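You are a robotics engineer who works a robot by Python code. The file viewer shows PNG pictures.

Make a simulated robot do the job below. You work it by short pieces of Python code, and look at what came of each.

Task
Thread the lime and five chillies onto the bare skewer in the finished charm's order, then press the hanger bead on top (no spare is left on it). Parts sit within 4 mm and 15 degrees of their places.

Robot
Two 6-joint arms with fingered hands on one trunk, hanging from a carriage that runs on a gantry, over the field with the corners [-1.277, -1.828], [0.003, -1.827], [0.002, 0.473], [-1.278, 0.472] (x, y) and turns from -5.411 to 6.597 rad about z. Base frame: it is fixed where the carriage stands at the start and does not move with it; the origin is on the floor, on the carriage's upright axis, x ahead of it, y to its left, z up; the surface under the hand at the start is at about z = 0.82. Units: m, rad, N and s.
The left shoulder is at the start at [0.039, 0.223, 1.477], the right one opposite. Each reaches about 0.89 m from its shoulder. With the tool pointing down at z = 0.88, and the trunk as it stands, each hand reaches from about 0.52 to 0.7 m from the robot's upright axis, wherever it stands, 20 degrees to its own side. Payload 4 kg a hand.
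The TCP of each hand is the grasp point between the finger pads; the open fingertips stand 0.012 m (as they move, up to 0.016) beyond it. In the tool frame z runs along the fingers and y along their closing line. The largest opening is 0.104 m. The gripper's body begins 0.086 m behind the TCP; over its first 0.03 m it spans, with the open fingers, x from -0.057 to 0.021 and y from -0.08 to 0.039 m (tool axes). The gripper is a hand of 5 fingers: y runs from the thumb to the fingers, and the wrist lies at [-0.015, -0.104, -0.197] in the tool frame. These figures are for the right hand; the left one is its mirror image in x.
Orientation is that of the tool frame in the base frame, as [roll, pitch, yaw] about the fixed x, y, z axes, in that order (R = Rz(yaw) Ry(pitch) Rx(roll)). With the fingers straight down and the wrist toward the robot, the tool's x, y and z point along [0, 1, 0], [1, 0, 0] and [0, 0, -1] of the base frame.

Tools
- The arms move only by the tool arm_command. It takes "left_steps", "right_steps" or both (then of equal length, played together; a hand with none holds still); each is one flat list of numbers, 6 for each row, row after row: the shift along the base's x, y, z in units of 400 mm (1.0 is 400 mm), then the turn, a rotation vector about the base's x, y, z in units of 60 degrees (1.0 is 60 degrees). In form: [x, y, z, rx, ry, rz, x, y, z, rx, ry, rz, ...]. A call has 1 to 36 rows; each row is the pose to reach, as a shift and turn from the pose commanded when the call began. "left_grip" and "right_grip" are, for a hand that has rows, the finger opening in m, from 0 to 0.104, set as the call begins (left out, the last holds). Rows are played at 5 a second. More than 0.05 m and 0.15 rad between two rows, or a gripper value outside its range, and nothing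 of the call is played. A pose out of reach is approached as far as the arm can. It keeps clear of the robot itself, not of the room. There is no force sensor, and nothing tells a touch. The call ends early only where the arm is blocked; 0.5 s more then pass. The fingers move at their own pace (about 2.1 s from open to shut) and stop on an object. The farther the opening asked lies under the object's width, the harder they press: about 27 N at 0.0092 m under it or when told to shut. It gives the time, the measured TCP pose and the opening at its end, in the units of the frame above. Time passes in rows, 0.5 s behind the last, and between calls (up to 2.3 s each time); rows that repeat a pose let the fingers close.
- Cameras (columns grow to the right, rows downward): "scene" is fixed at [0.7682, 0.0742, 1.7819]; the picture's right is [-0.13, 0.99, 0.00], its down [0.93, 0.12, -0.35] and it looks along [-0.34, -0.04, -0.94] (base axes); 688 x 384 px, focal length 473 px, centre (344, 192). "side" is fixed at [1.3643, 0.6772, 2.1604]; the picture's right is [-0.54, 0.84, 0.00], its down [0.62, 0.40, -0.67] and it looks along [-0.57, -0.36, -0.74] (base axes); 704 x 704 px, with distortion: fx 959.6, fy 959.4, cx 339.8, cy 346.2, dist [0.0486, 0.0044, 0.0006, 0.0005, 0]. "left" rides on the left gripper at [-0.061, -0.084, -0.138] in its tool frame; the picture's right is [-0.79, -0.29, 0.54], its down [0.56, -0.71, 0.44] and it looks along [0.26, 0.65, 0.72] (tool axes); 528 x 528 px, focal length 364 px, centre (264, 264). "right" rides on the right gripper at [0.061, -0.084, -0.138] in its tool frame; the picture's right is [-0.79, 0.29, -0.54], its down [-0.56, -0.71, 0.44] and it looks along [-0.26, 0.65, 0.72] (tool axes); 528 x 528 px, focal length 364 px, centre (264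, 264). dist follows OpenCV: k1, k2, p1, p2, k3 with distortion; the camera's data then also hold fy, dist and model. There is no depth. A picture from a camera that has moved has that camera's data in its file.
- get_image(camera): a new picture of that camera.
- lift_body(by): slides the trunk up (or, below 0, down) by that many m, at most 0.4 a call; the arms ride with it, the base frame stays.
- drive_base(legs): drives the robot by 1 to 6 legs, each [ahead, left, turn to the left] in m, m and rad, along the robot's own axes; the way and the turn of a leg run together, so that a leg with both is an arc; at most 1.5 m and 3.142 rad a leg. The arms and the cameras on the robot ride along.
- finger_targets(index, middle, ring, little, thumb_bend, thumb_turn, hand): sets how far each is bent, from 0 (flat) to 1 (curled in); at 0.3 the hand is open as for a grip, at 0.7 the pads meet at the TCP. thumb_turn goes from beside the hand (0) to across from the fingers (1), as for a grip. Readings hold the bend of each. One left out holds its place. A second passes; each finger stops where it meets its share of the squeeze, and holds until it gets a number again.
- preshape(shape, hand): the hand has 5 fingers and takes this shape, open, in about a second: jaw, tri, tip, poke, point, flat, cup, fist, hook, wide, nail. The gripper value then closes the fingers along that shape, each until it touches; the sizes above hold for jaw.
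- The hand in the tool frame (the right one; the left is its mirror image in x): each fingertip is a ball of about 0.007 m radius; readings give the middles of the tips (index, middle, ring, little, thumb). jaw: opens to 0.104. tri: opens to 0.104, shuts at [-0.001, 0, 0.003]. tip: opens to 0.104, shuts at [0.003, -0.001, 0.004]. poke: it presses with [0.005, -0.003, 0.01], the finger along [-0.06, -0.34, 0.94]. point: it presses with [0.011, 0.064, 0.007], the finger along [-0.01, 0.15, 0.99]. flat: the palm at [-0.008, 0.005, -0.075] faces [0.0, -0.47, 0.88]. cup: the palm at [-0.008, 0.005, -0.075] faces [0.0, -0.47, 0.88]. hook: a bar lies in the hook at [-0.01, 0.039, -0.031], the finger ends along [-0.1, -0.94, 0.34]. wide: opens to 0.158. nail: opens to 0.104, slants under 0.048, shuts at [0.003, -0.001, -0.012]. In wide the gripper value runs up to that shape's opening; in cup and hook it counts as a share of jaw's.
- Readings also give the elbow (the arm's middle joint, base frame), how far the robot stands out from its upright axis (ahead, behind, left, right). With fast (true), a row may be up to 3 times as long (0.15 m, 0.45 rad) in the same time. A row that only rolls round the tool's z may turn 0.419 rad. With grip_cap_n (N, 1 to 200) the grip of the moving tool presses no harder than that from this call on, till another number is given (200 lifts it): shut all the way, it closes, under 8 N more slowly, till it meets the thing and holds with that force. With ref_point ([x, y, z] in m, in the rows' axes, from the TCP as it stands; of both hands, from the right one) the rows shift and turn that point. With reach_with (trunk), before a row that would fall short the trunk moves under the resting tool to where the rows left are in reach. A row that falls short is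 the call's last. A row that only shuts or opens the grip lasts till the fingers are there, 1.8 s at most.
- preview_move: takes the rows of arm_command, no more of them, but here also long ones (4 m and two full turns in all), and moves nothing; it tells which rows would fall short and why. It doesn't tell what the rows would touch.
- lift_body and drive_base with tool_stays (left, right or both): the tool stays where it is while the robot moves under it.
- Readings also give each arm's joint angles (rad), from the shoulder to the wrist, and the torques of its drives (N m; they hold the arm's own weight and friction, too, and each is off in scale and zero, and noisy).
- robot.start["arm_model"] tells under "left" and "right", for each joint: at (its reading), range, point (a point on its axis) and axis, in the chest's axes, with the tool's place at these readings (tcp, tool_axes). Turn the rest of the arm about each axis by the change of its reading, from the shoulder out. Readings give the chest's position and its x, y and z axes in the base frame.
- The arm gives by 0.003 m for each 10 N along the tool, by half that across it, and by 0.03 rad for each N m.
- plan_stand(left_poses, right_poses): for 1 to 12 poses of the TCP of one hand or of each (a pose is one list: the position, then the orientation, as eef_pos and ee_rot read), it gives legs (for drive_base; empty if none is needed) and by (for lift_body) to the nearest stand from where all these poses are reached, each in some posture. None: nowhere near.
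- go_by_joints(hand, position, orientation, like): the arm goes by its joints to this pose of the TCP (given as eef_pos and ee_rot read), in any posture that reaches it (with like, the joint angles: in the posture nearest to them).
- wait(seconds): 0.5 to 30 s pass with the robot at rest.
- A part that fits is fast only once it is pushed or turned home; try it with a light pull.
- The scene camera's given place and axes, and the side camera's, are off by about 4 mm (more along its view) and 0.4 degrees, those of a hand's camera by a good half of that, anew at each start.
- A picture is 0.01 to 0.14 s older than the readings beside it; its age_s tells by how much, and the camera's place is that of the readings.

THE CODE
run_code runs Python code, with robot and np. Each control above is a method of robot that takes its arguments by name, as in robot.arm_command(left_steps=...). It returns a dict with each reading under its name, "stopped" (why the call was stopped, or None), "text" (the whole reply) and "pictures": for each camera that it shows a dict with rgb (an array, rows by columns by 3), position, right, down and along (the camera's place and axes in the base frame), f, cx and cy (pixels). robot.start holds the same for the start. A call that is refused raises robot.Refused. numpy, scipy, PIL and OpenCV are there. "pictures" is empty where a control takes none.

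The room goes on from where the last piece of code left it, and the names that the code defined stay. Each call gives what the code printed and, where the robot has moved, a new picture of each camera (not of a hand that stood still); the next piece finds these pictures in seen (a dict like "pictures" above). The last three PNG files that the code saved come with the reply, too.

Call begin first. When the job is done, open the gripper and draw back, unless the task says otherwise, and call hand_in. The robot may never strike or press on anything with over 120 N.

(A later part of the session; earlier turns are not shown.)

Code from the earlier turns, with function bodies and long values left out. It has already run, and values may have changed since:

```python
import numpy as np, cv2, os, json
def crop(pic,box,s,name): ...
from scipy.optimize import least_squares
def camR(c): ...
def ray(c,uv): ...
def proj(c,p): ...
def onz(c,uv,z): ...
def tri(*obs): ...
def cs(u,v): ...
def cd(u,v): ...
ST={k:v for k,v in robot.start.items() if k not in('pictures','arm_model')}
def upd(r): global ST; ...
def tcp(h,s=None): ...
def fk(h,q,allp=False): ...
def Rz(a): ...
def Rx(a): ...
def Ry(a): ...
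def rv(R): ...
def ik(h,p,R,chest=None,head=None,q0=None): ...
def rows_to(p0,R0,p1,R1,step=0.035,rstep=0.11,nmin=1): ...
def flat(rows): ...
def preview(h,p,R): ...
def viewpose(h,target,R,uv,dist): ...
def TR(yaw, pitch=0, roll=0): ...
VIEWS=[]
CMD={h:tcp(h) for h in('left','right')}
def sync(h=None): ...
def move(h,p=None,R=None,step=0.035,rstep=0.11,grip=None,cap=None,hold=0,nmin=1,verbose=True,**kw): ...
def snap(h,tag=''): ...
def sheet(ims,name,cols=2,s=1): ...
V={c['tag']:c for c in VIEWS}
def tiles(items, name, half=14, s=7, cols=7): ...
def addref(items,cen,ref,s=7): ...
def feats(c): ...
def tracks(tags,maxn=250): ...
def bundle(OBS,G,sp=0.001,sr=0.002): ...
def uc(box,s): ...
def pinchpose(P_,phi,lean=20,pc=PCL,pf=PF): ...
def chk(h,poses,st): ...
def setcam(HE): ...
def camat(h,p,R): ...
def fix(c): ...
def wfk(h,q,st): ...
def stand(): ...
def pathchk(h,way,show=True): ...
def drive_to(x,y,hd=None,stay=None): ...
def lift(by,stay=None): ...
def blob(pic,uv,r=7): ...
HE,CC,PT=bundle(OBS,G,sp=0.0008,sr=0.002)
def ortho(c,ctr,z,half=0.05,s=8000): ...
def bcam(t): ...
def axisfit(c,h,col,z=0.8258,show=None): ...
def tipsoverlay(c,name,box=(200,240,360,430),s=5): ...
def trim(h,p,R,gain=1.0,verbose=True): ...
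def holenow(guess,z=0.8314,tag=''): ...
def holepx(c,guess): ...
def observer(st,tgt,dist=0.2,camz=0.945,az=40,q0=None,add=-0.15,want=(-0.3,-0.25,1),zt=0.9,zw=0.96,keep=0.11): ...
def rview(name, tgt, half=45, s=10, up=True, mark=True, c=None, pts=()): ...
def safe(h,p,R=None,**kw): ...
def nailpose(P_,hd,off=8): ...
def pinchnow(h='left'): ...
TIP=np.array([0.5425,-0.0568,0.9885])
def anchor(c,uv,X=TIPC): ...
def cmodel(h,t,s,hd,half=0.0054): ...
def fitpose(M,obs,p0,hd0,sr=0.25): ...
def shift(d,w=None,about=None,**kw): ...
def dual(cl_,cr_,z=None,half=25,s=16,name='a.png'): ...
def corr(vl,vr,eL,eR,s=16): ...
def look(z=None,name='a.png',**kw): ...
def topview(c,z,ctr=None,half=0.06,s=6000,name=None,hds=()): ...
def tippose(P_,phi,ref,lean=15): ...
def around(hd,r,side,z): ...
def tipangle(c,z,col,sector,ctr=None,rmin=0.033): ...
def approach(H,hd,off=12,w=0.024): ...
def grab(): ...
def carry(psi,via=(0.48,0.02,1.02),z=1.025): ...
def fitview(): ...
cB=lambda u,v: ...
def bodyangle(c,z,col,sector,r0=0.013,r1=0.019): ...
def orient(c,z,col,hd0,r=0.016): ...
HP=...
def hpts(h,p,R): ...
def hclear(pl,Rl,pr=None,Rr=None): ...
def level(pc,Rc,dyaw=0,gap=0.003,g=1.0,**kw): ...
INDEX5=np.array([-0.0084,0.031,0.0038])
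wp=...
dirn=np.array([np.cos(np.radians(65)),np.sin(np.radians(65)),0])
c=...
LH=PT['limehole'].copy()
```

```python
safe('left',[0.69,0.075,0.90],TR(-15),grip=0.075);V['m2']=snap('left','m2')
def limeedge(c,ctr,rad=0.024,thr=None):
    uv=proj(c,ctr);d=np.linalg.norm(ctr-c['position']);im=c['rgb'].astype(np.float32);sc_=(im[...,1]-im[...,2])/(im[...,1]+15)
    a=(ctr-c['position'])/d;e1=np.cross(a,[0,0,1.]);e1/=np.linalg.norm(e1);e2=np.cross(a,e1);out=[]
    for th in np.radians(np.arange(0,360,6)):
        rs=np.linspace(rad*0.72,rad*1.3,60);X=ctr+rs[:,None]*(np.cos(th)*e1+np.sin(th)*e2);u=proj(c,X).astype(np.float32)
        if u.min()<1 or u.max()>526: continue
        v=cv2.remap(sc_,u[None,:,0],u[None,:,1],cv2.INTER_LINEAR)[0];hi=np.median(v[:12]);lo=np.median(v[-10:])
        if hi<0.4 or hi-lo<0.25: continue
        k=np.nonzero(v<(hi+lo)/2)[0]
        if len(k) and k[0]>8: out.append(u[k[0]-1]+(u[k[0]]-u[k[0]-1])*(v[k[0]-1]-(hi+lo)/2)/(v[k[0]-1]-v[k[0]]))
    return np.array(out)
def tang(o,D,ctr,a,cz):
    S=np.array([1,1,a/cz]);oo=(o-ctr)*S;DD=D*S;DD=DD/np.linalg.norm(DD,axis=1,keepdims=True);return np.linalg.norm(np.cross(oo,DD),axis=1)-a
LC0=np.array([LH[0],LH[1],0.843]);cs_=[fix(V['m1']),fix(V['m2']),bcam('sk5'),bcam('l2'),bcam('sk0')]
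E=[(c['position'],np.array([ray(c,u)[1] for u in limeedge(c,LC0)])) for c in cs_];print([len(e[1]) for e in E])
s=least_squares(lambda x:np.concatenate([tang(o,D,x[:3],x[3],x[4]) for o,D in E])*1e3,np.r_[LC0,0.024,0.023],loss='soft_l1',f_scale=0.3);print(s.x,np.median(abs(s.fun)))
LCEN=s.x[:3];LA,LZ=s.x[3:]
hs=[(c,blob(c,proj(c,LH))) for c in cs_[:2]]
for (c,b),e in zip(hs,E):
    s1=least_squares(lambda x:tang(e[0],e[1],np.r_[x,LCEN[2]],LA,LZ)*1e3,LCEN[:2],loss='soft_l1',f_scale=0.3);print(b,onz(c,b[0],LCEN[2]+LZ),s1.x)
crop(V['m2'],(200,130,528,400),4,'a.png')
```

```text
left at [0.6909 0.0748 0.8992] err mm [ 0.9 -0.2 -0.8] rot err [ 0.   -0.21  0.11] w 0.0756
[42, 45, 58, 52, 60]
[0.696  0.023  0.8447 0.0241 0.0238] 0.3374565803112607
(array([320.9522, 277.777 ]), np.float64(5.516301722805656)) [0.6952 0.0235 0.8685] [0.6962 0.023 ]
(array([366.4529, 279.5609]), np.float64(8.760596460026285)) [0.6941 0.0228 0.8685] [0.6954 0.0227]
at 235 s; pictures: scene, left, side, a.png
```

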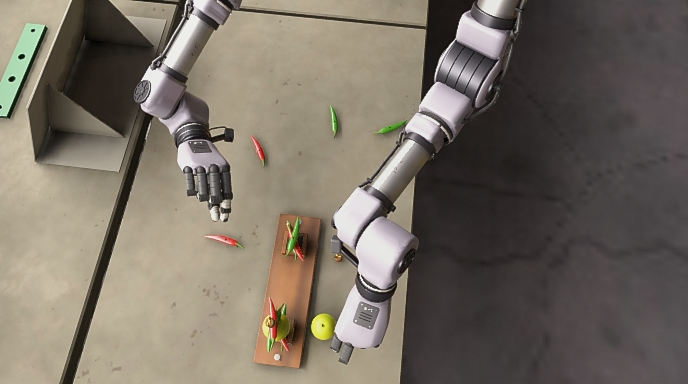

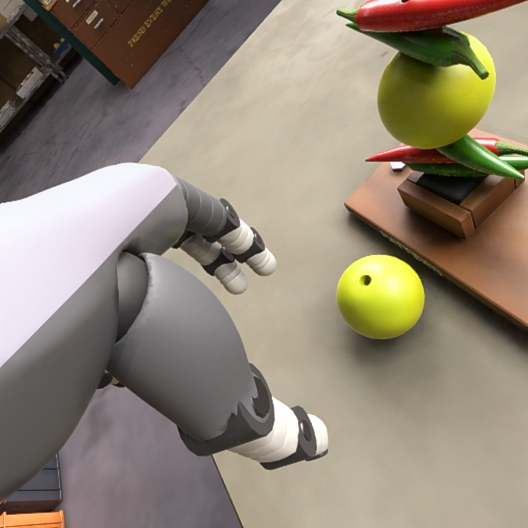

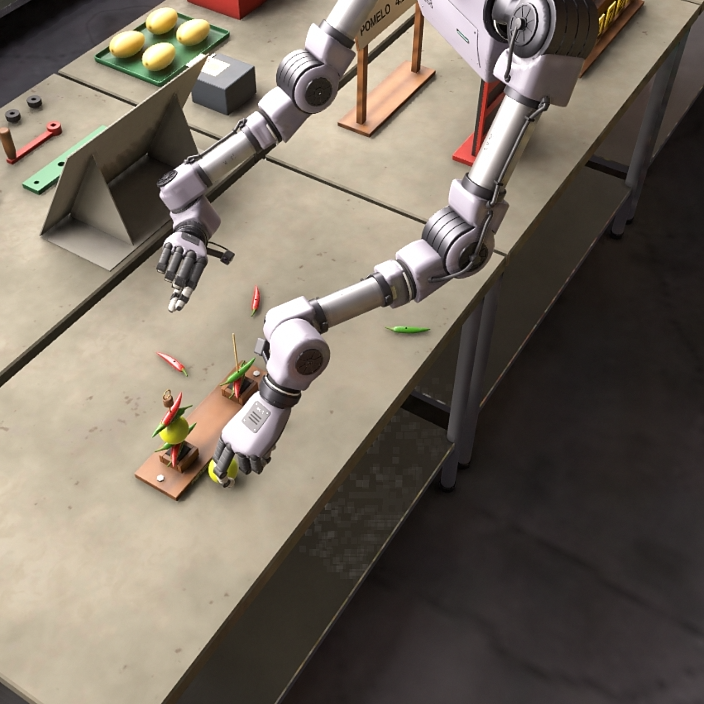

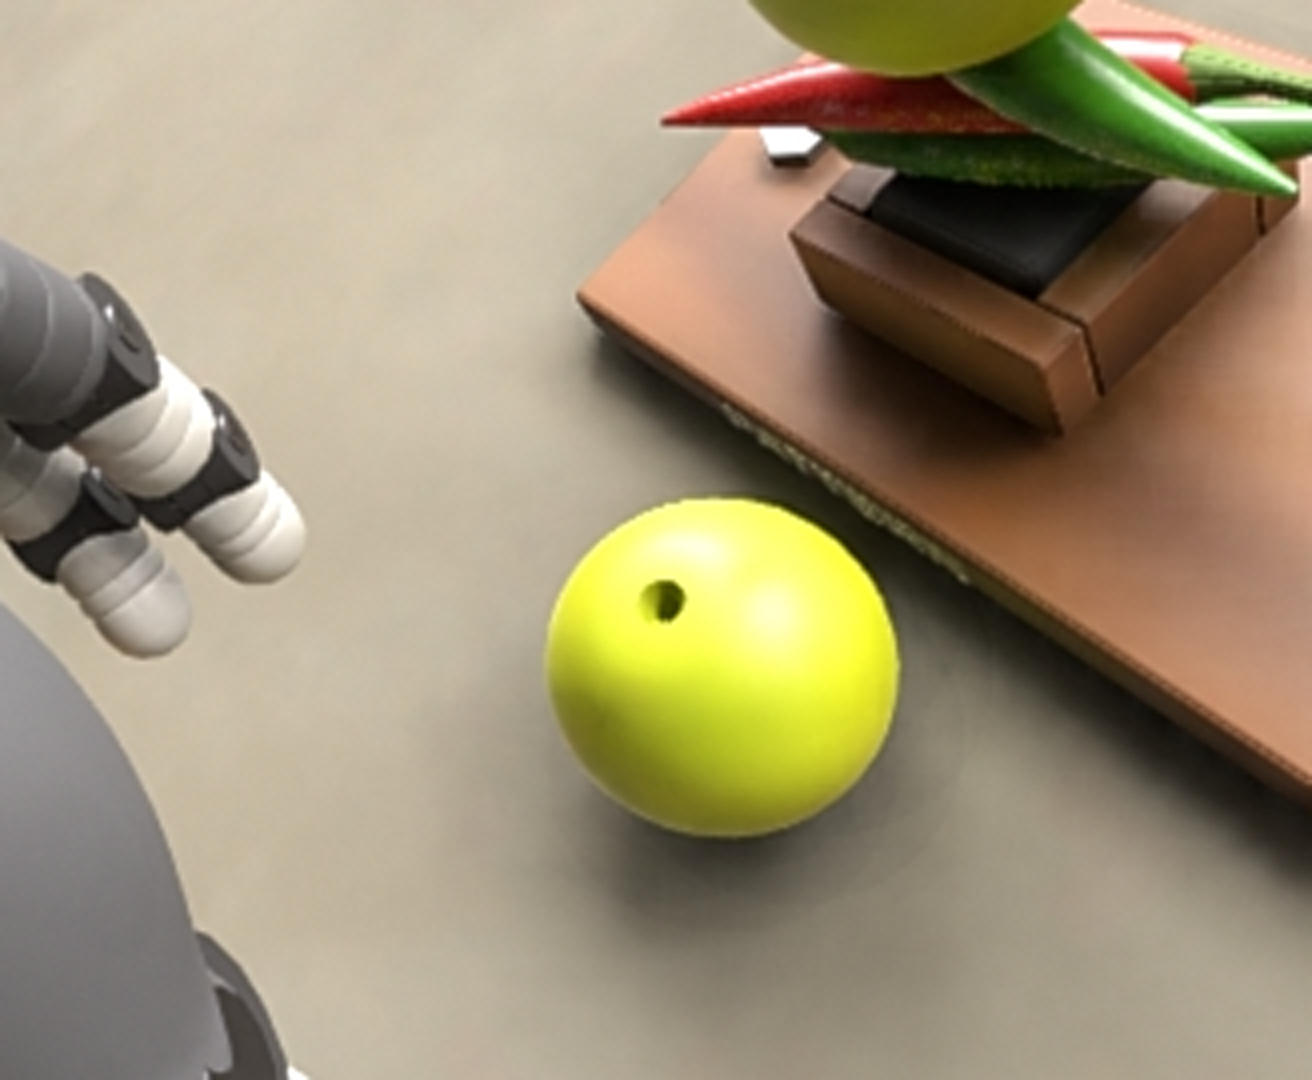

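```python
LCEN=np.array([0.6965,0.023,0.843]);LA,LZ=0.0243,0.023
RL=TR(-10);PL=np.array([0.0006,0.0005,0.002])
safe('left',LCEN+[0,0,0.06]-RL@PL,RL,grip=0.072,step=0.02)
safe('left',LCEN+[0,0,0.02]-RL@PL,RL,step=0.01)
def limeoff():
    c=snap('left');cc=fix(c);b=blob(cc,proj(cc,LCEN+[0,0,LZ]));p,R=tcp('left')
    e=onz(cc,b[0],0.866)-(p+R@PL);print('hole off',(e*1e3).round(1),'grip centre',p+R@PL);return e,c
e,c=limeoff()
shift([e[0]*.8,e[1]*.8,-0.020],step=0.007);e,c=limeoff();tipsoverlay(c,'a.png',(150,220,400,480),4);
```

```text
left at [0.6979 0.0241 0.9054] err mm [2.  1.6 0.4] rot err [ 0.09 -0.17  0.04] w 0.073
left at [0.6969 0.024  0.8626] err mm [ 1.   1.5 -2.4] rot err [ 0.09 -0.17 -0.02] w 0.073
hole off [-1.6 -1.5  5.4] grip centre [0.6975 0.0245 0.8606]
left at [0.694  0.0217 0.8435] err mm [-0.6  0.4 -1.5] rot err [ 0.09 -0.17 -0.02] w 0.073
hole off [-0.3  0.3 24.5] grip centre [0.6946 0.0222 0.8415]
at 239 s; pictures: scene, left, side, a.png
```

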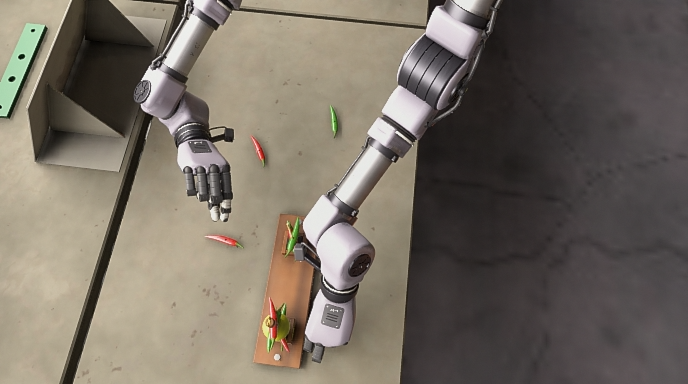

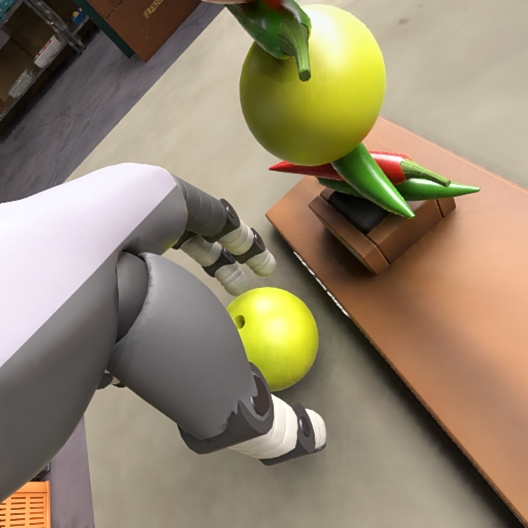

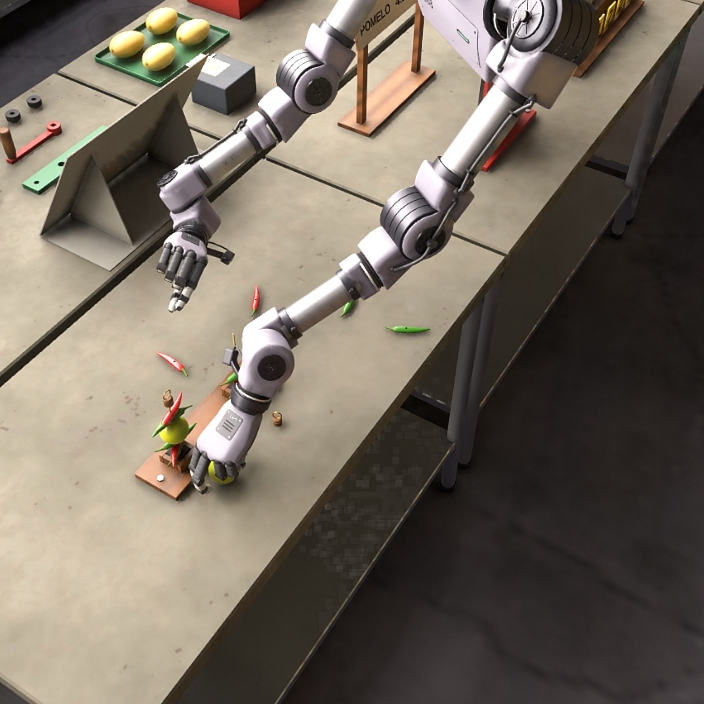

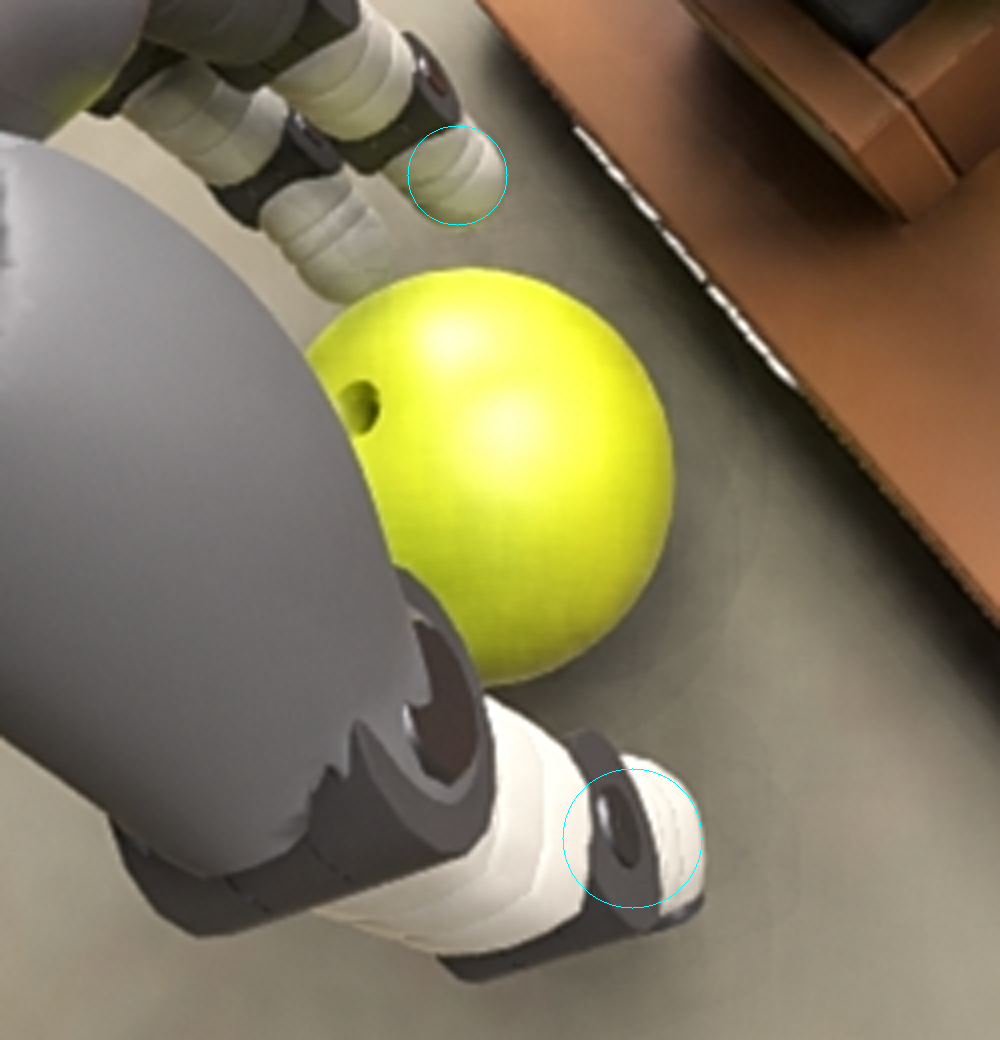

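```python
cc=fix(c);p,R=tcp('left');print(onz(cc,uc((150,220),4)(358,408),0.866)-(p+R@PL))
D_=np.array([ray(cc,u)[1] for u in limeedge(cc,LCEN)]);s1=least_squares(lambda x:tang(cc['position'],D_,np.r_[x,0.843],LA,LZ)*1e3,LCEN[:2],loss='soft_l1',f_scale=0.3);e=s1.x-(p+R@PL)[:2];print(len(D_),e*1e3)
shift([e[0]*.7,e[1]*.7,0.0015]);c0=snap('left')
move('left',grip=0.0,cap=6,hold=8);c1=snap('left');print(ST['left_fingertips'])
shift([0,0,0.020],step=0.005,hold=3);c2=snap('left');print(ST['left_fingertips'])
sheet([tipsoverlay(x,None,(170,240,370,450),3) for x in(c0,c1,c2)],'a.png',3)
```

```text
[0.0004 0.0013 0.0245]
40 [1.0484 1.5351]
left at [0.6958 0.0222 0.8472] err mm [ 0.5 -0.2  0.7] rot err [ 0.09 -0.17 -0.02] w 0.073
left at [0.6955 0.0225 0.8469] err mm [0.2 0.1 0.4] rot err [ 0.09 -0.17 -0.02] w 0.0383
[[-0.0082, 0.0248, 0.0039], [0.0102, 0.0242, 0.004], [0.0273, -0.0067, -0.0648], [0.0425, -0.0092, -0.0693], [-0.0002, -0.0307, 0.0026]]
left at [0.6952 0.0246 0.8659] err mm [-0.1  2.2 -0.6] rot err [ 0.09 -0.17 -0.02] w 0.0383
[[-0.0082, 0.0248, 0.0039], [0.0102, 0.0242, 0.004], [0.0271, -0.0035, -0.0646], [0.0436, -0.0078, -0.0695], [-0.0002, -0.0307, 0.0026]]
at 244 s; pictures: scene, left, side, a.png
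```

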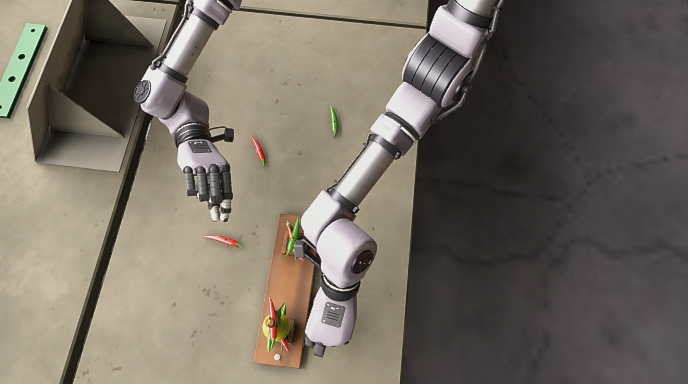

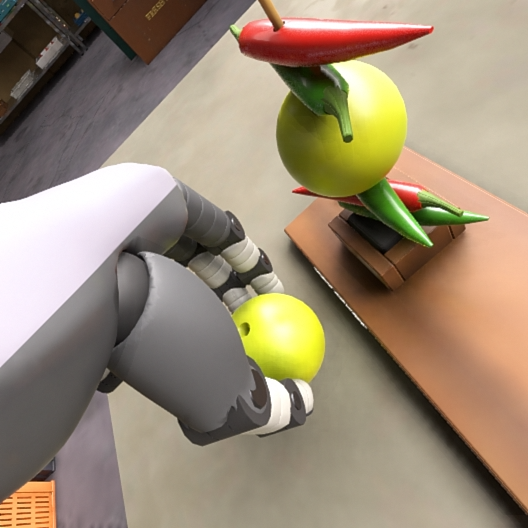

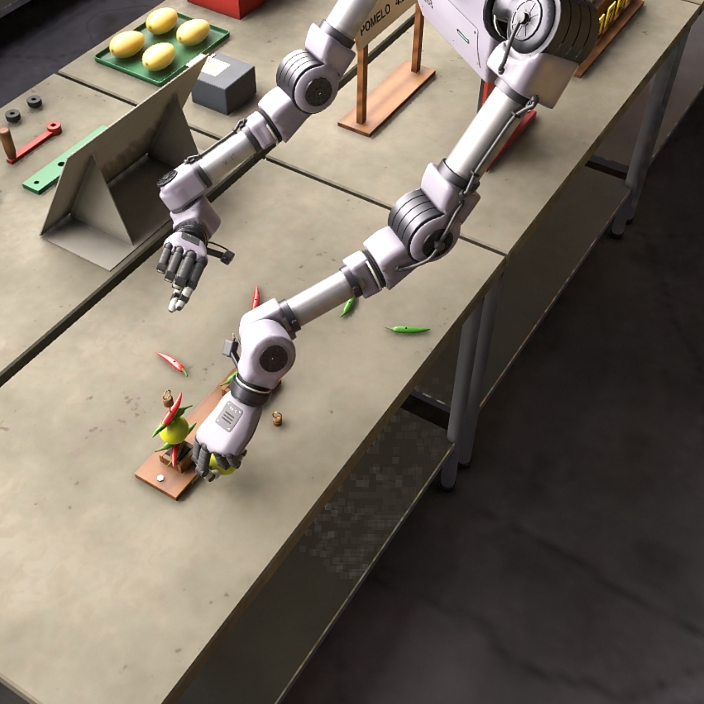

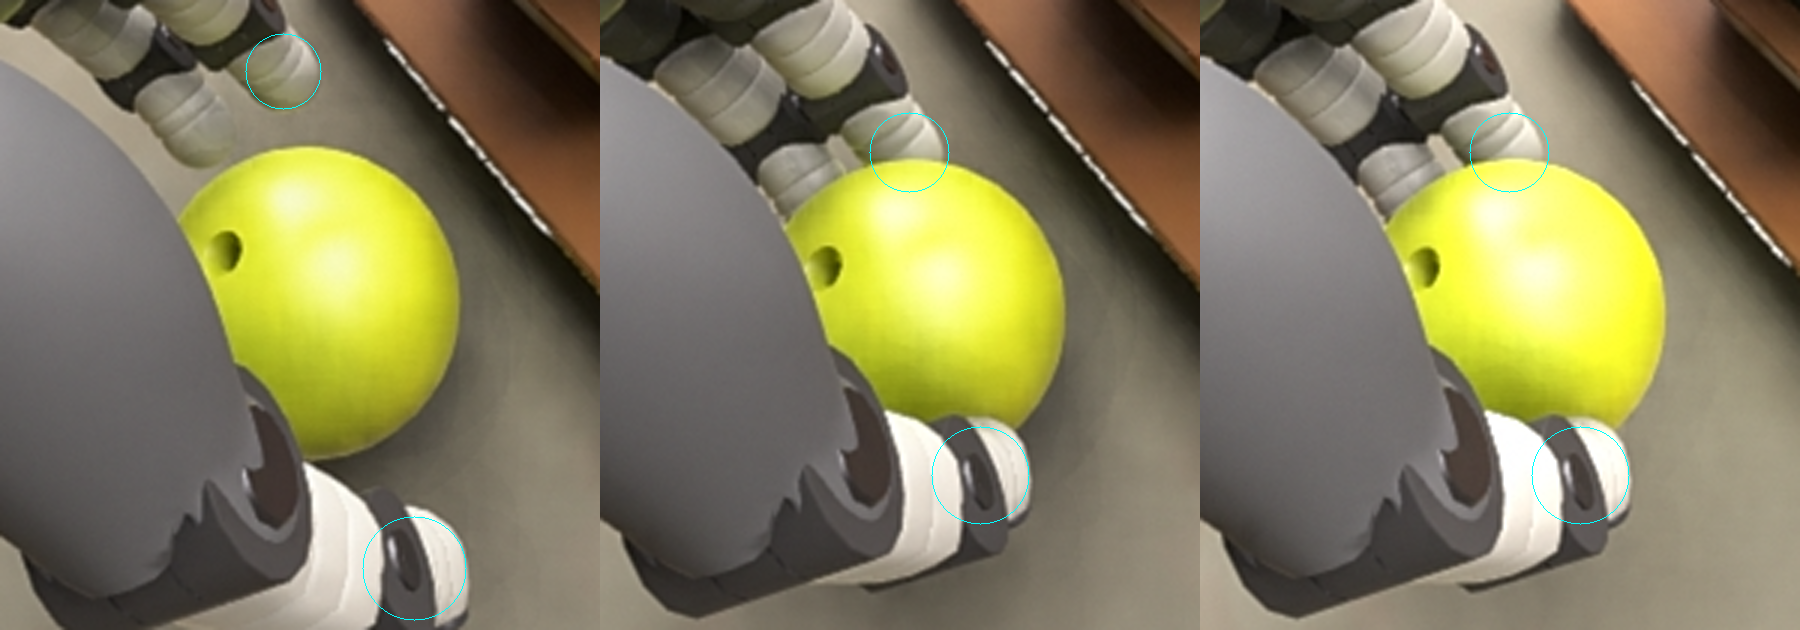

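```python
safe('left',[0.68,0.05,0.95],TR(-15),step=0.015)
safe('left',[0.61,0.05,1.045],TR(-65),step=0.02,rstep=0.08)
PLI=np.array([0.0006,-0.0018,0.002])
safe('left',np.array([TIP[0],TIP[1],TIP[2]+0.023+0.025])-TR(-65)@PLI,TR(-65),step=0.015,hold=1);print(hclear(*CMD['left']))
cl_=snap('left');cr_=snap('right');vc=rview(None,TIP+[0,0,0.033],45,9,c=cr_,mark=False)
im=cv2.resize(np.ascontiguousarray(cl_['rgb'][260:460,200:400]),None,fx=4,fy=4,interpolation=cv2.INTER_CUBIC);sheet([vc['im'],im],'a.png')
```

```text
left at [0.6799 0.0505 0.9484] err mm [-0.1  0.5 -1.6] rot err [-0.37 -0.29  0.06] w 0.0382
left at [0.6096 0.05   1.0452] err mm [-0.4  0.   0.2] rot err [-0.24 -0.24  0.1 ] w 0.0373
left at [ 0.5442 -0.0584  1.0387] err mm [1.5 0.3 0.2] rot err [-0.08 -0.04  0.27] w 0.0376
0.054
at 251 s; pictures: scene, left, side, a.png
```

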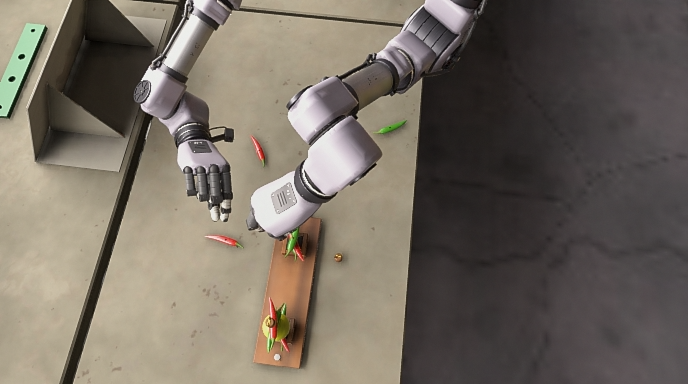

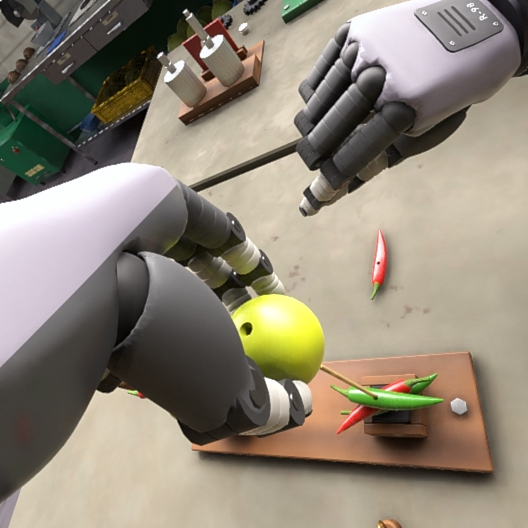

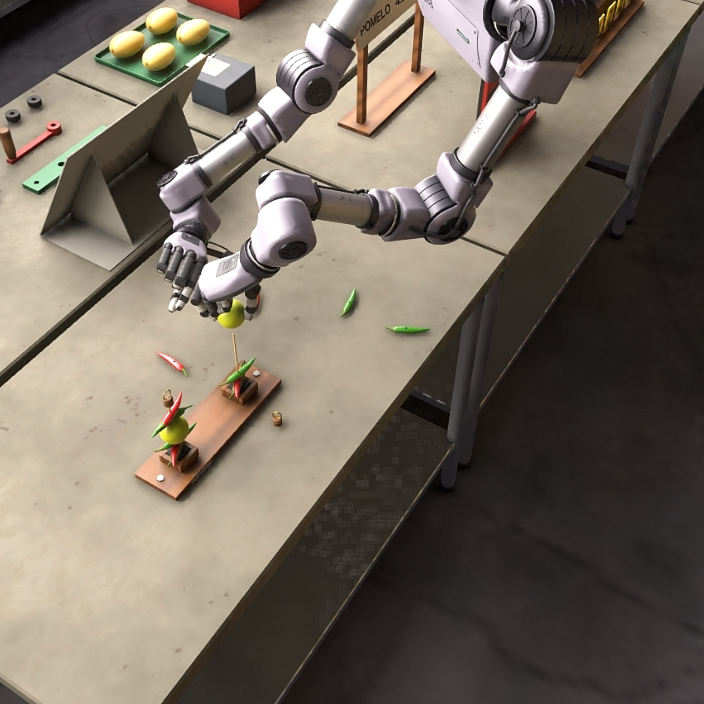

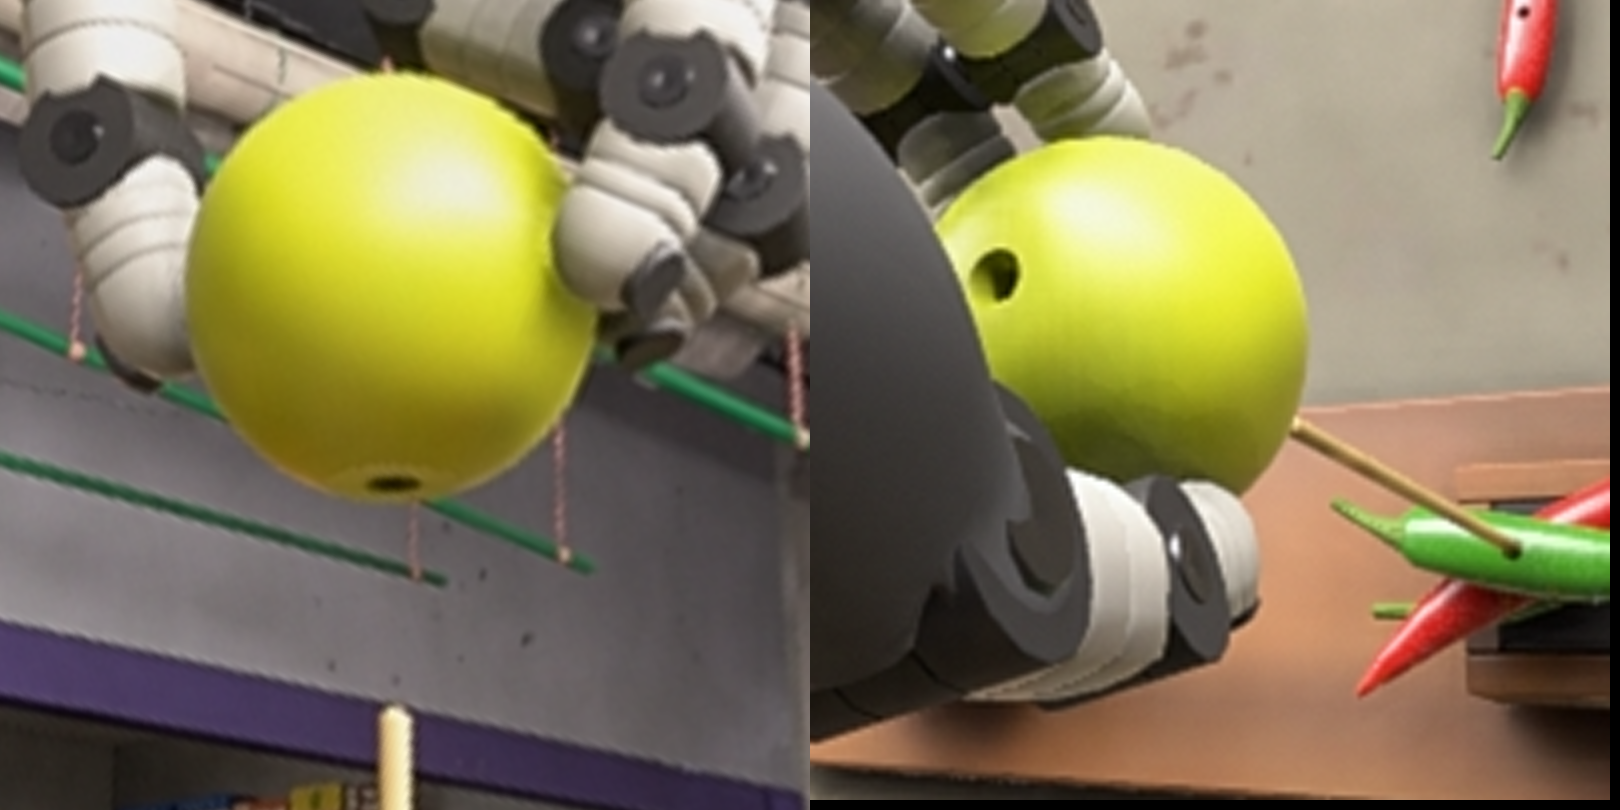

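```python
cC=lambda u,v:uc((200,260),4)(u-810,v)
L,sL=anchor(fix(cl_),cC(1296,427));Rr,sR=anchor(vc,(395,722));print(sL*1e3,sR*1e3)
def limefit(L,Rr,top,bot,c0):
    E=[]
    for c in(L,Rr):
        if c is Rr:
            cc=dict(fix(cr_));cc['position']=Rr['position'];c=cc
        E.append((c['position'],np.array([ray(c,u)[1] for u in limeedge(c,c0)])))
    print([len(e[1]) for e in E])
    def f(x):
        ax=np.r_[x[3:5],1];ax/=np.linalg.norm(ax);r=[tang(o,D,x[:3],x[5],x[6])/0.0006 for o,D in E]
        for c,uv,sg in((L,top,1),(Rr,bot,-1)):
            o,d=ray(c,uv);v=x[:3]+sg*0.0228*ax-o;r.append((v-d*(v@d))/0.0002)
        return np.concatenate(r)
    s=least_squares(f,np.r_[c0,0,0,0.0243,0.0235],loss='soft_l1');x=s.x;ax=np.r_[x[3:5],1];ax/=np.linalg.norm(ax)
    print(x,s.cost,'res',(s.fun[-6:]*0.2).round(2),'bottom-tip',((x[:3]-0.0228*ax-TIP)*1e3).round(1));return x[:3],ax
p,R=tcp('left');lc,ax=limefit(L,Rr,cC(996,276),(393,484),p+R@PLI)
```

```text
[-0.0579 -0.6301  0.1371] [ 0.6244 -0.8596  0.589 ]
[27, 54]
[ 0.5435 -0.0557  1.0372 -0.0137 -0.0074  0.0233  0.0248] 50.40188876701855 res [ 0.   -0.12  0.05 -0.06 -0.28  0.79] bottom-tip [ 1.3  1.3 25.9]
at 251 s; pictures: none, as the robot has not moved
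```

```python
B=lc-0.0228*ax
shift(TIP+[0,0,0.004]-B,w=np.r_[np.cross(ax,[0,0,1])[:2]*0.7,0],about=B,step=0.008,hold=1)
def look2(zr,zl,half=40,s=10,name='a.png'):
    cl_=snap('left');cr_=snap('right');a=rview(None,[TIP[0],TIP[1],zr],half,s,c=cr_,mark=False);b=rview(None,[TIP[0],TIP[1],zl],half,s,c=cl_,mark=False);ims=[]
    for v in(a,b):
        im=v['im'].copy();n=im.shape[0]
        for y in range(0,n,16): im[y:y+5,n//2]=(255,0,255)
        ims.append(im)
    sheet(ims,name);print('torq',ST['left_joint torques'],'w',ST['left_width'],'tcp',tcp('left')[0]);return b,a
vl,vr=look2(1.01,0.985)
```

```text
left at [ 0.5421 -0.0585  1.0162] err mm [ 0.4  1.3 -0.4] rot err [ 0.02 -0.17  0.21] w 0.0377
torq [11.85, -0.96, 0.23, 7.3, -0.42, 0.51, 0.15] w 0.0377 tcp [ 0.5421 -0.0585  1.0162]
at 252 s; pictures: scene, left, side, a.png
```

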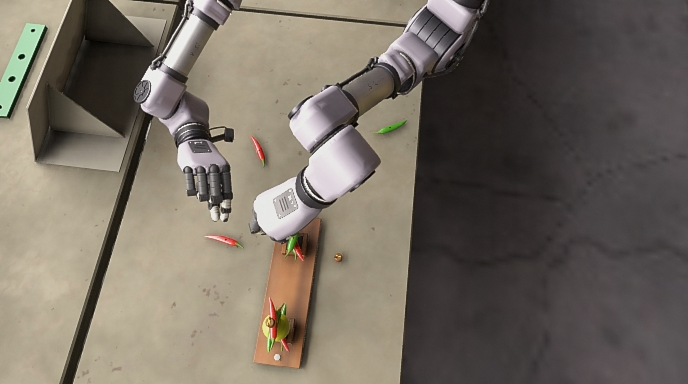

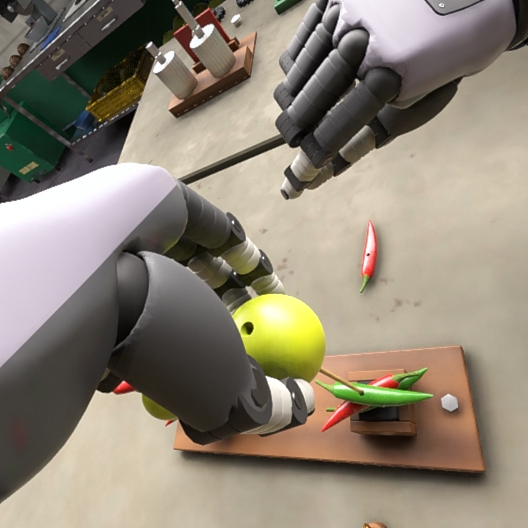

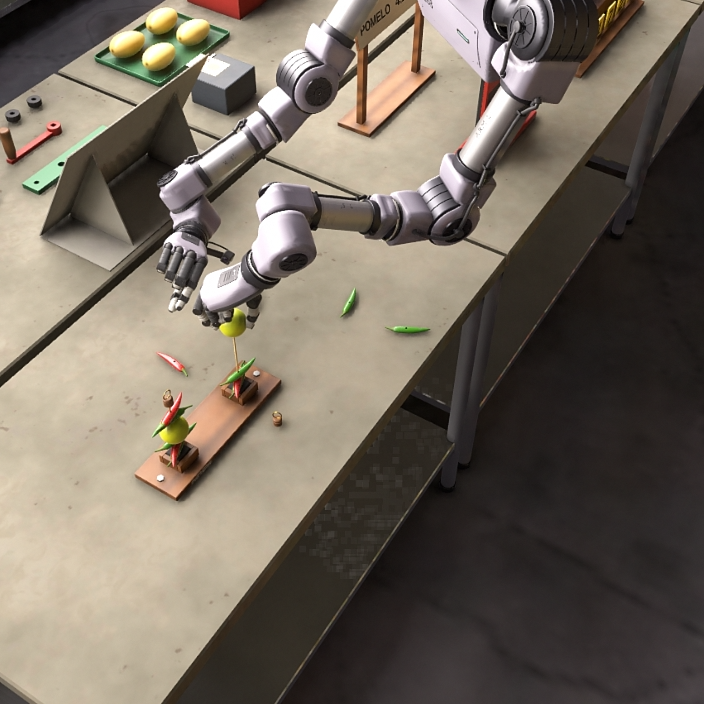

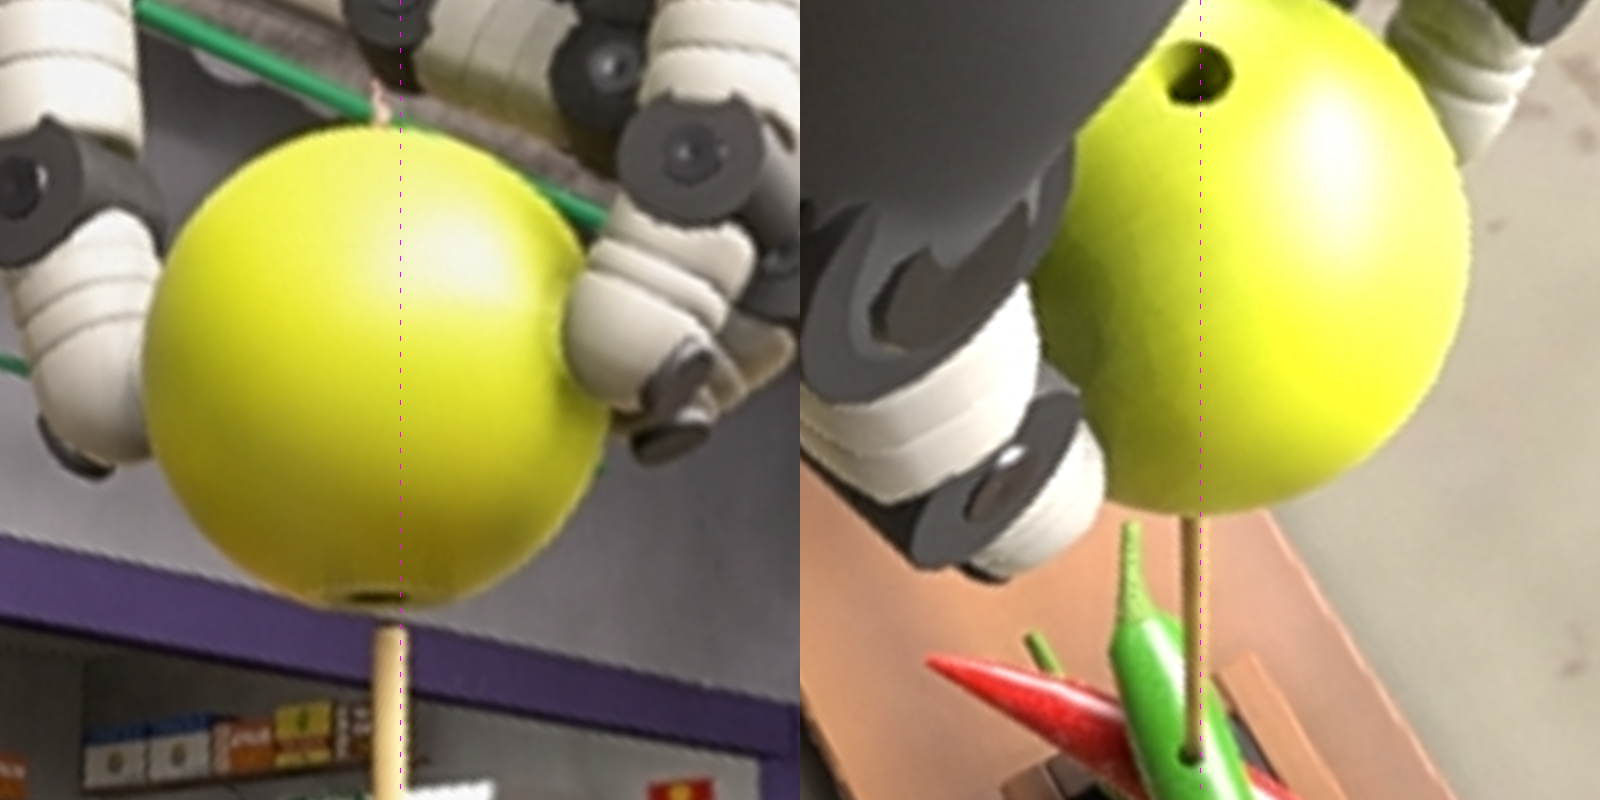

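```python
shift(corr(vl,vr,1,-11,s=10)+[0,0,-0.001],nmin=2,hold=1)
shift([0,0,-0.008],step=0.002,hold=1);vl,vr=look2(1.01,0.985)
```

```text
left at [ 0.5426 -0.0588  1.0143] err mm [-0.2  1.5 -1.3] rot err [ 0.02 -0.17  0.21] w 0.0372
left at [ 0.5426 -0.0587  1.0057] err mm [-0.2  1.6 -1.9] rot err [ 0.02 -0.17  0.21] w 0.037
torq [12.04, -0.74, -0.19, 7.11, -0.33, 0.34, 0.13] w 0.037 tcp [ 0.5426 -0.0587  1.0057]
at 254 s; pictures: scene, left, side, a.png
```

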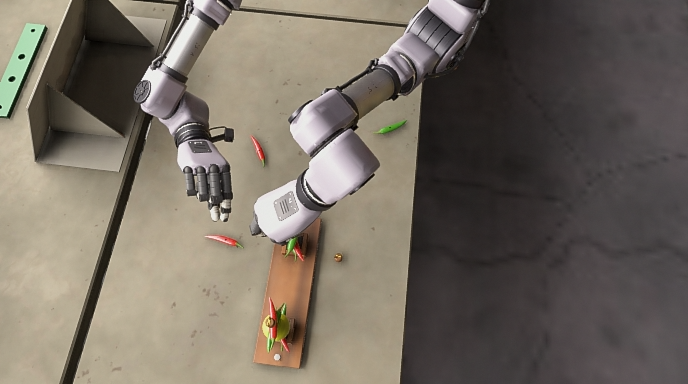

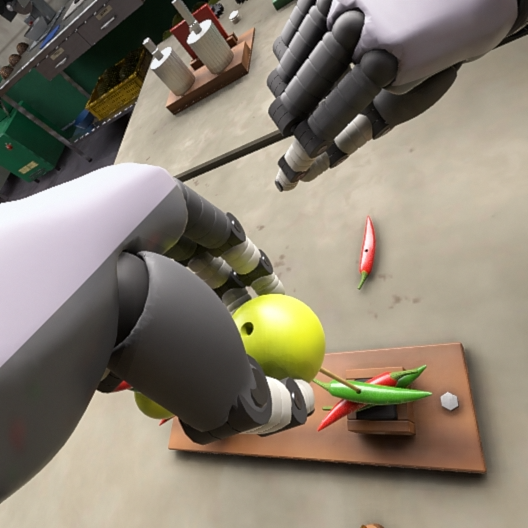

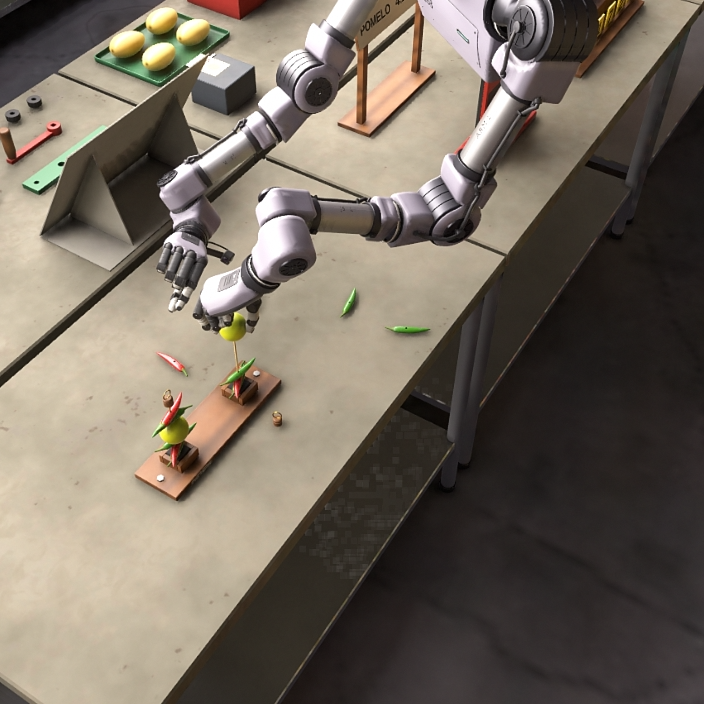

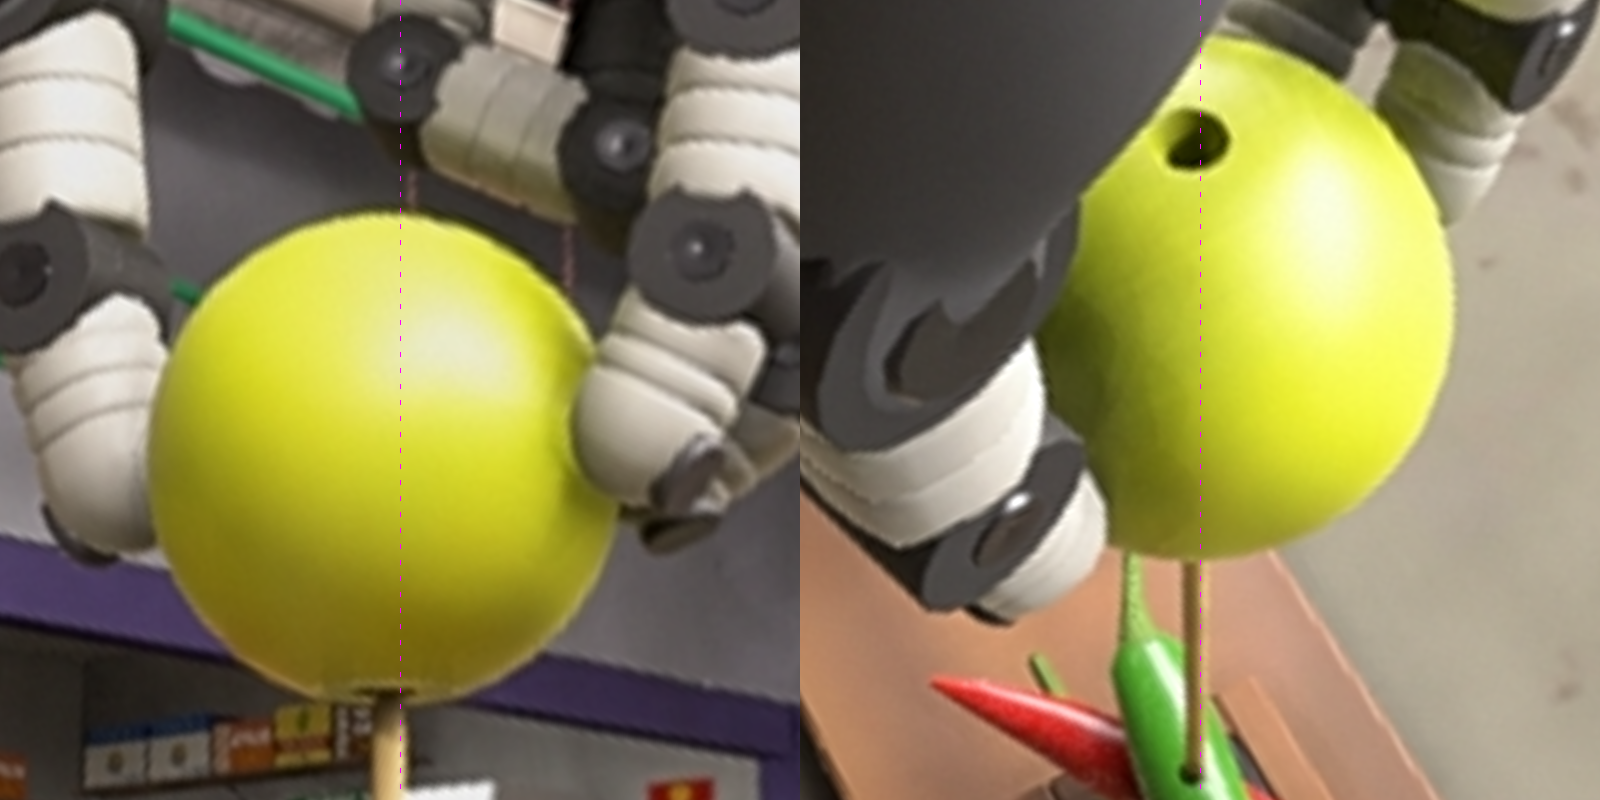

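```python
b0=blob(VIEWS[-2],(247,328),4);print(b0)
shift(corr(vl,vr,-3,-4,s=10)+[0,0,-0.020],step=0.003,hold=1);vl,vr=look2(0.99,0.965,name='b.png');b=blob(VIEWS[-2],(247,328),4);print(b)
if b is not None and np.linalg.norm(b[0]-b0[0])<2:
    shift([0,0,-0.025],step=0.003,hold=1);vl,vr=look2(0.97,0.95)
```

```text
(array([248.1058, 327.5795]), np.float64(9.961349081562387))
left at [ 0.5421 -0.0598  0.9854] err mm [-0.8  1.  -2.2] rot err [ 0.02 -0.17  0.21] w 0.0373
torq [12.54, -1.97, -0.34, 7.43, -0.44, 0.51, 0.07] w 0.0373 tcp [ 0.5421 -0.0598  0.9854]
(array([247.4807, 327.6438]), np.float64(9.656271329699253))
left at [ 0.5432 -0.0591  0.961 ] err mm [ 0.3  1.7 -1.6] rot err [ 0.02 -0.17  0.21] w 0.0373
torq [11.85, -1.02, 0.21, 7.67, -0.36, 0.51, 0.13] w 0.0373 tcp [ 0.5432 -0.0591  0.961 ]
at 258 s; pictures: scene, left, side, b.png, a.png
```

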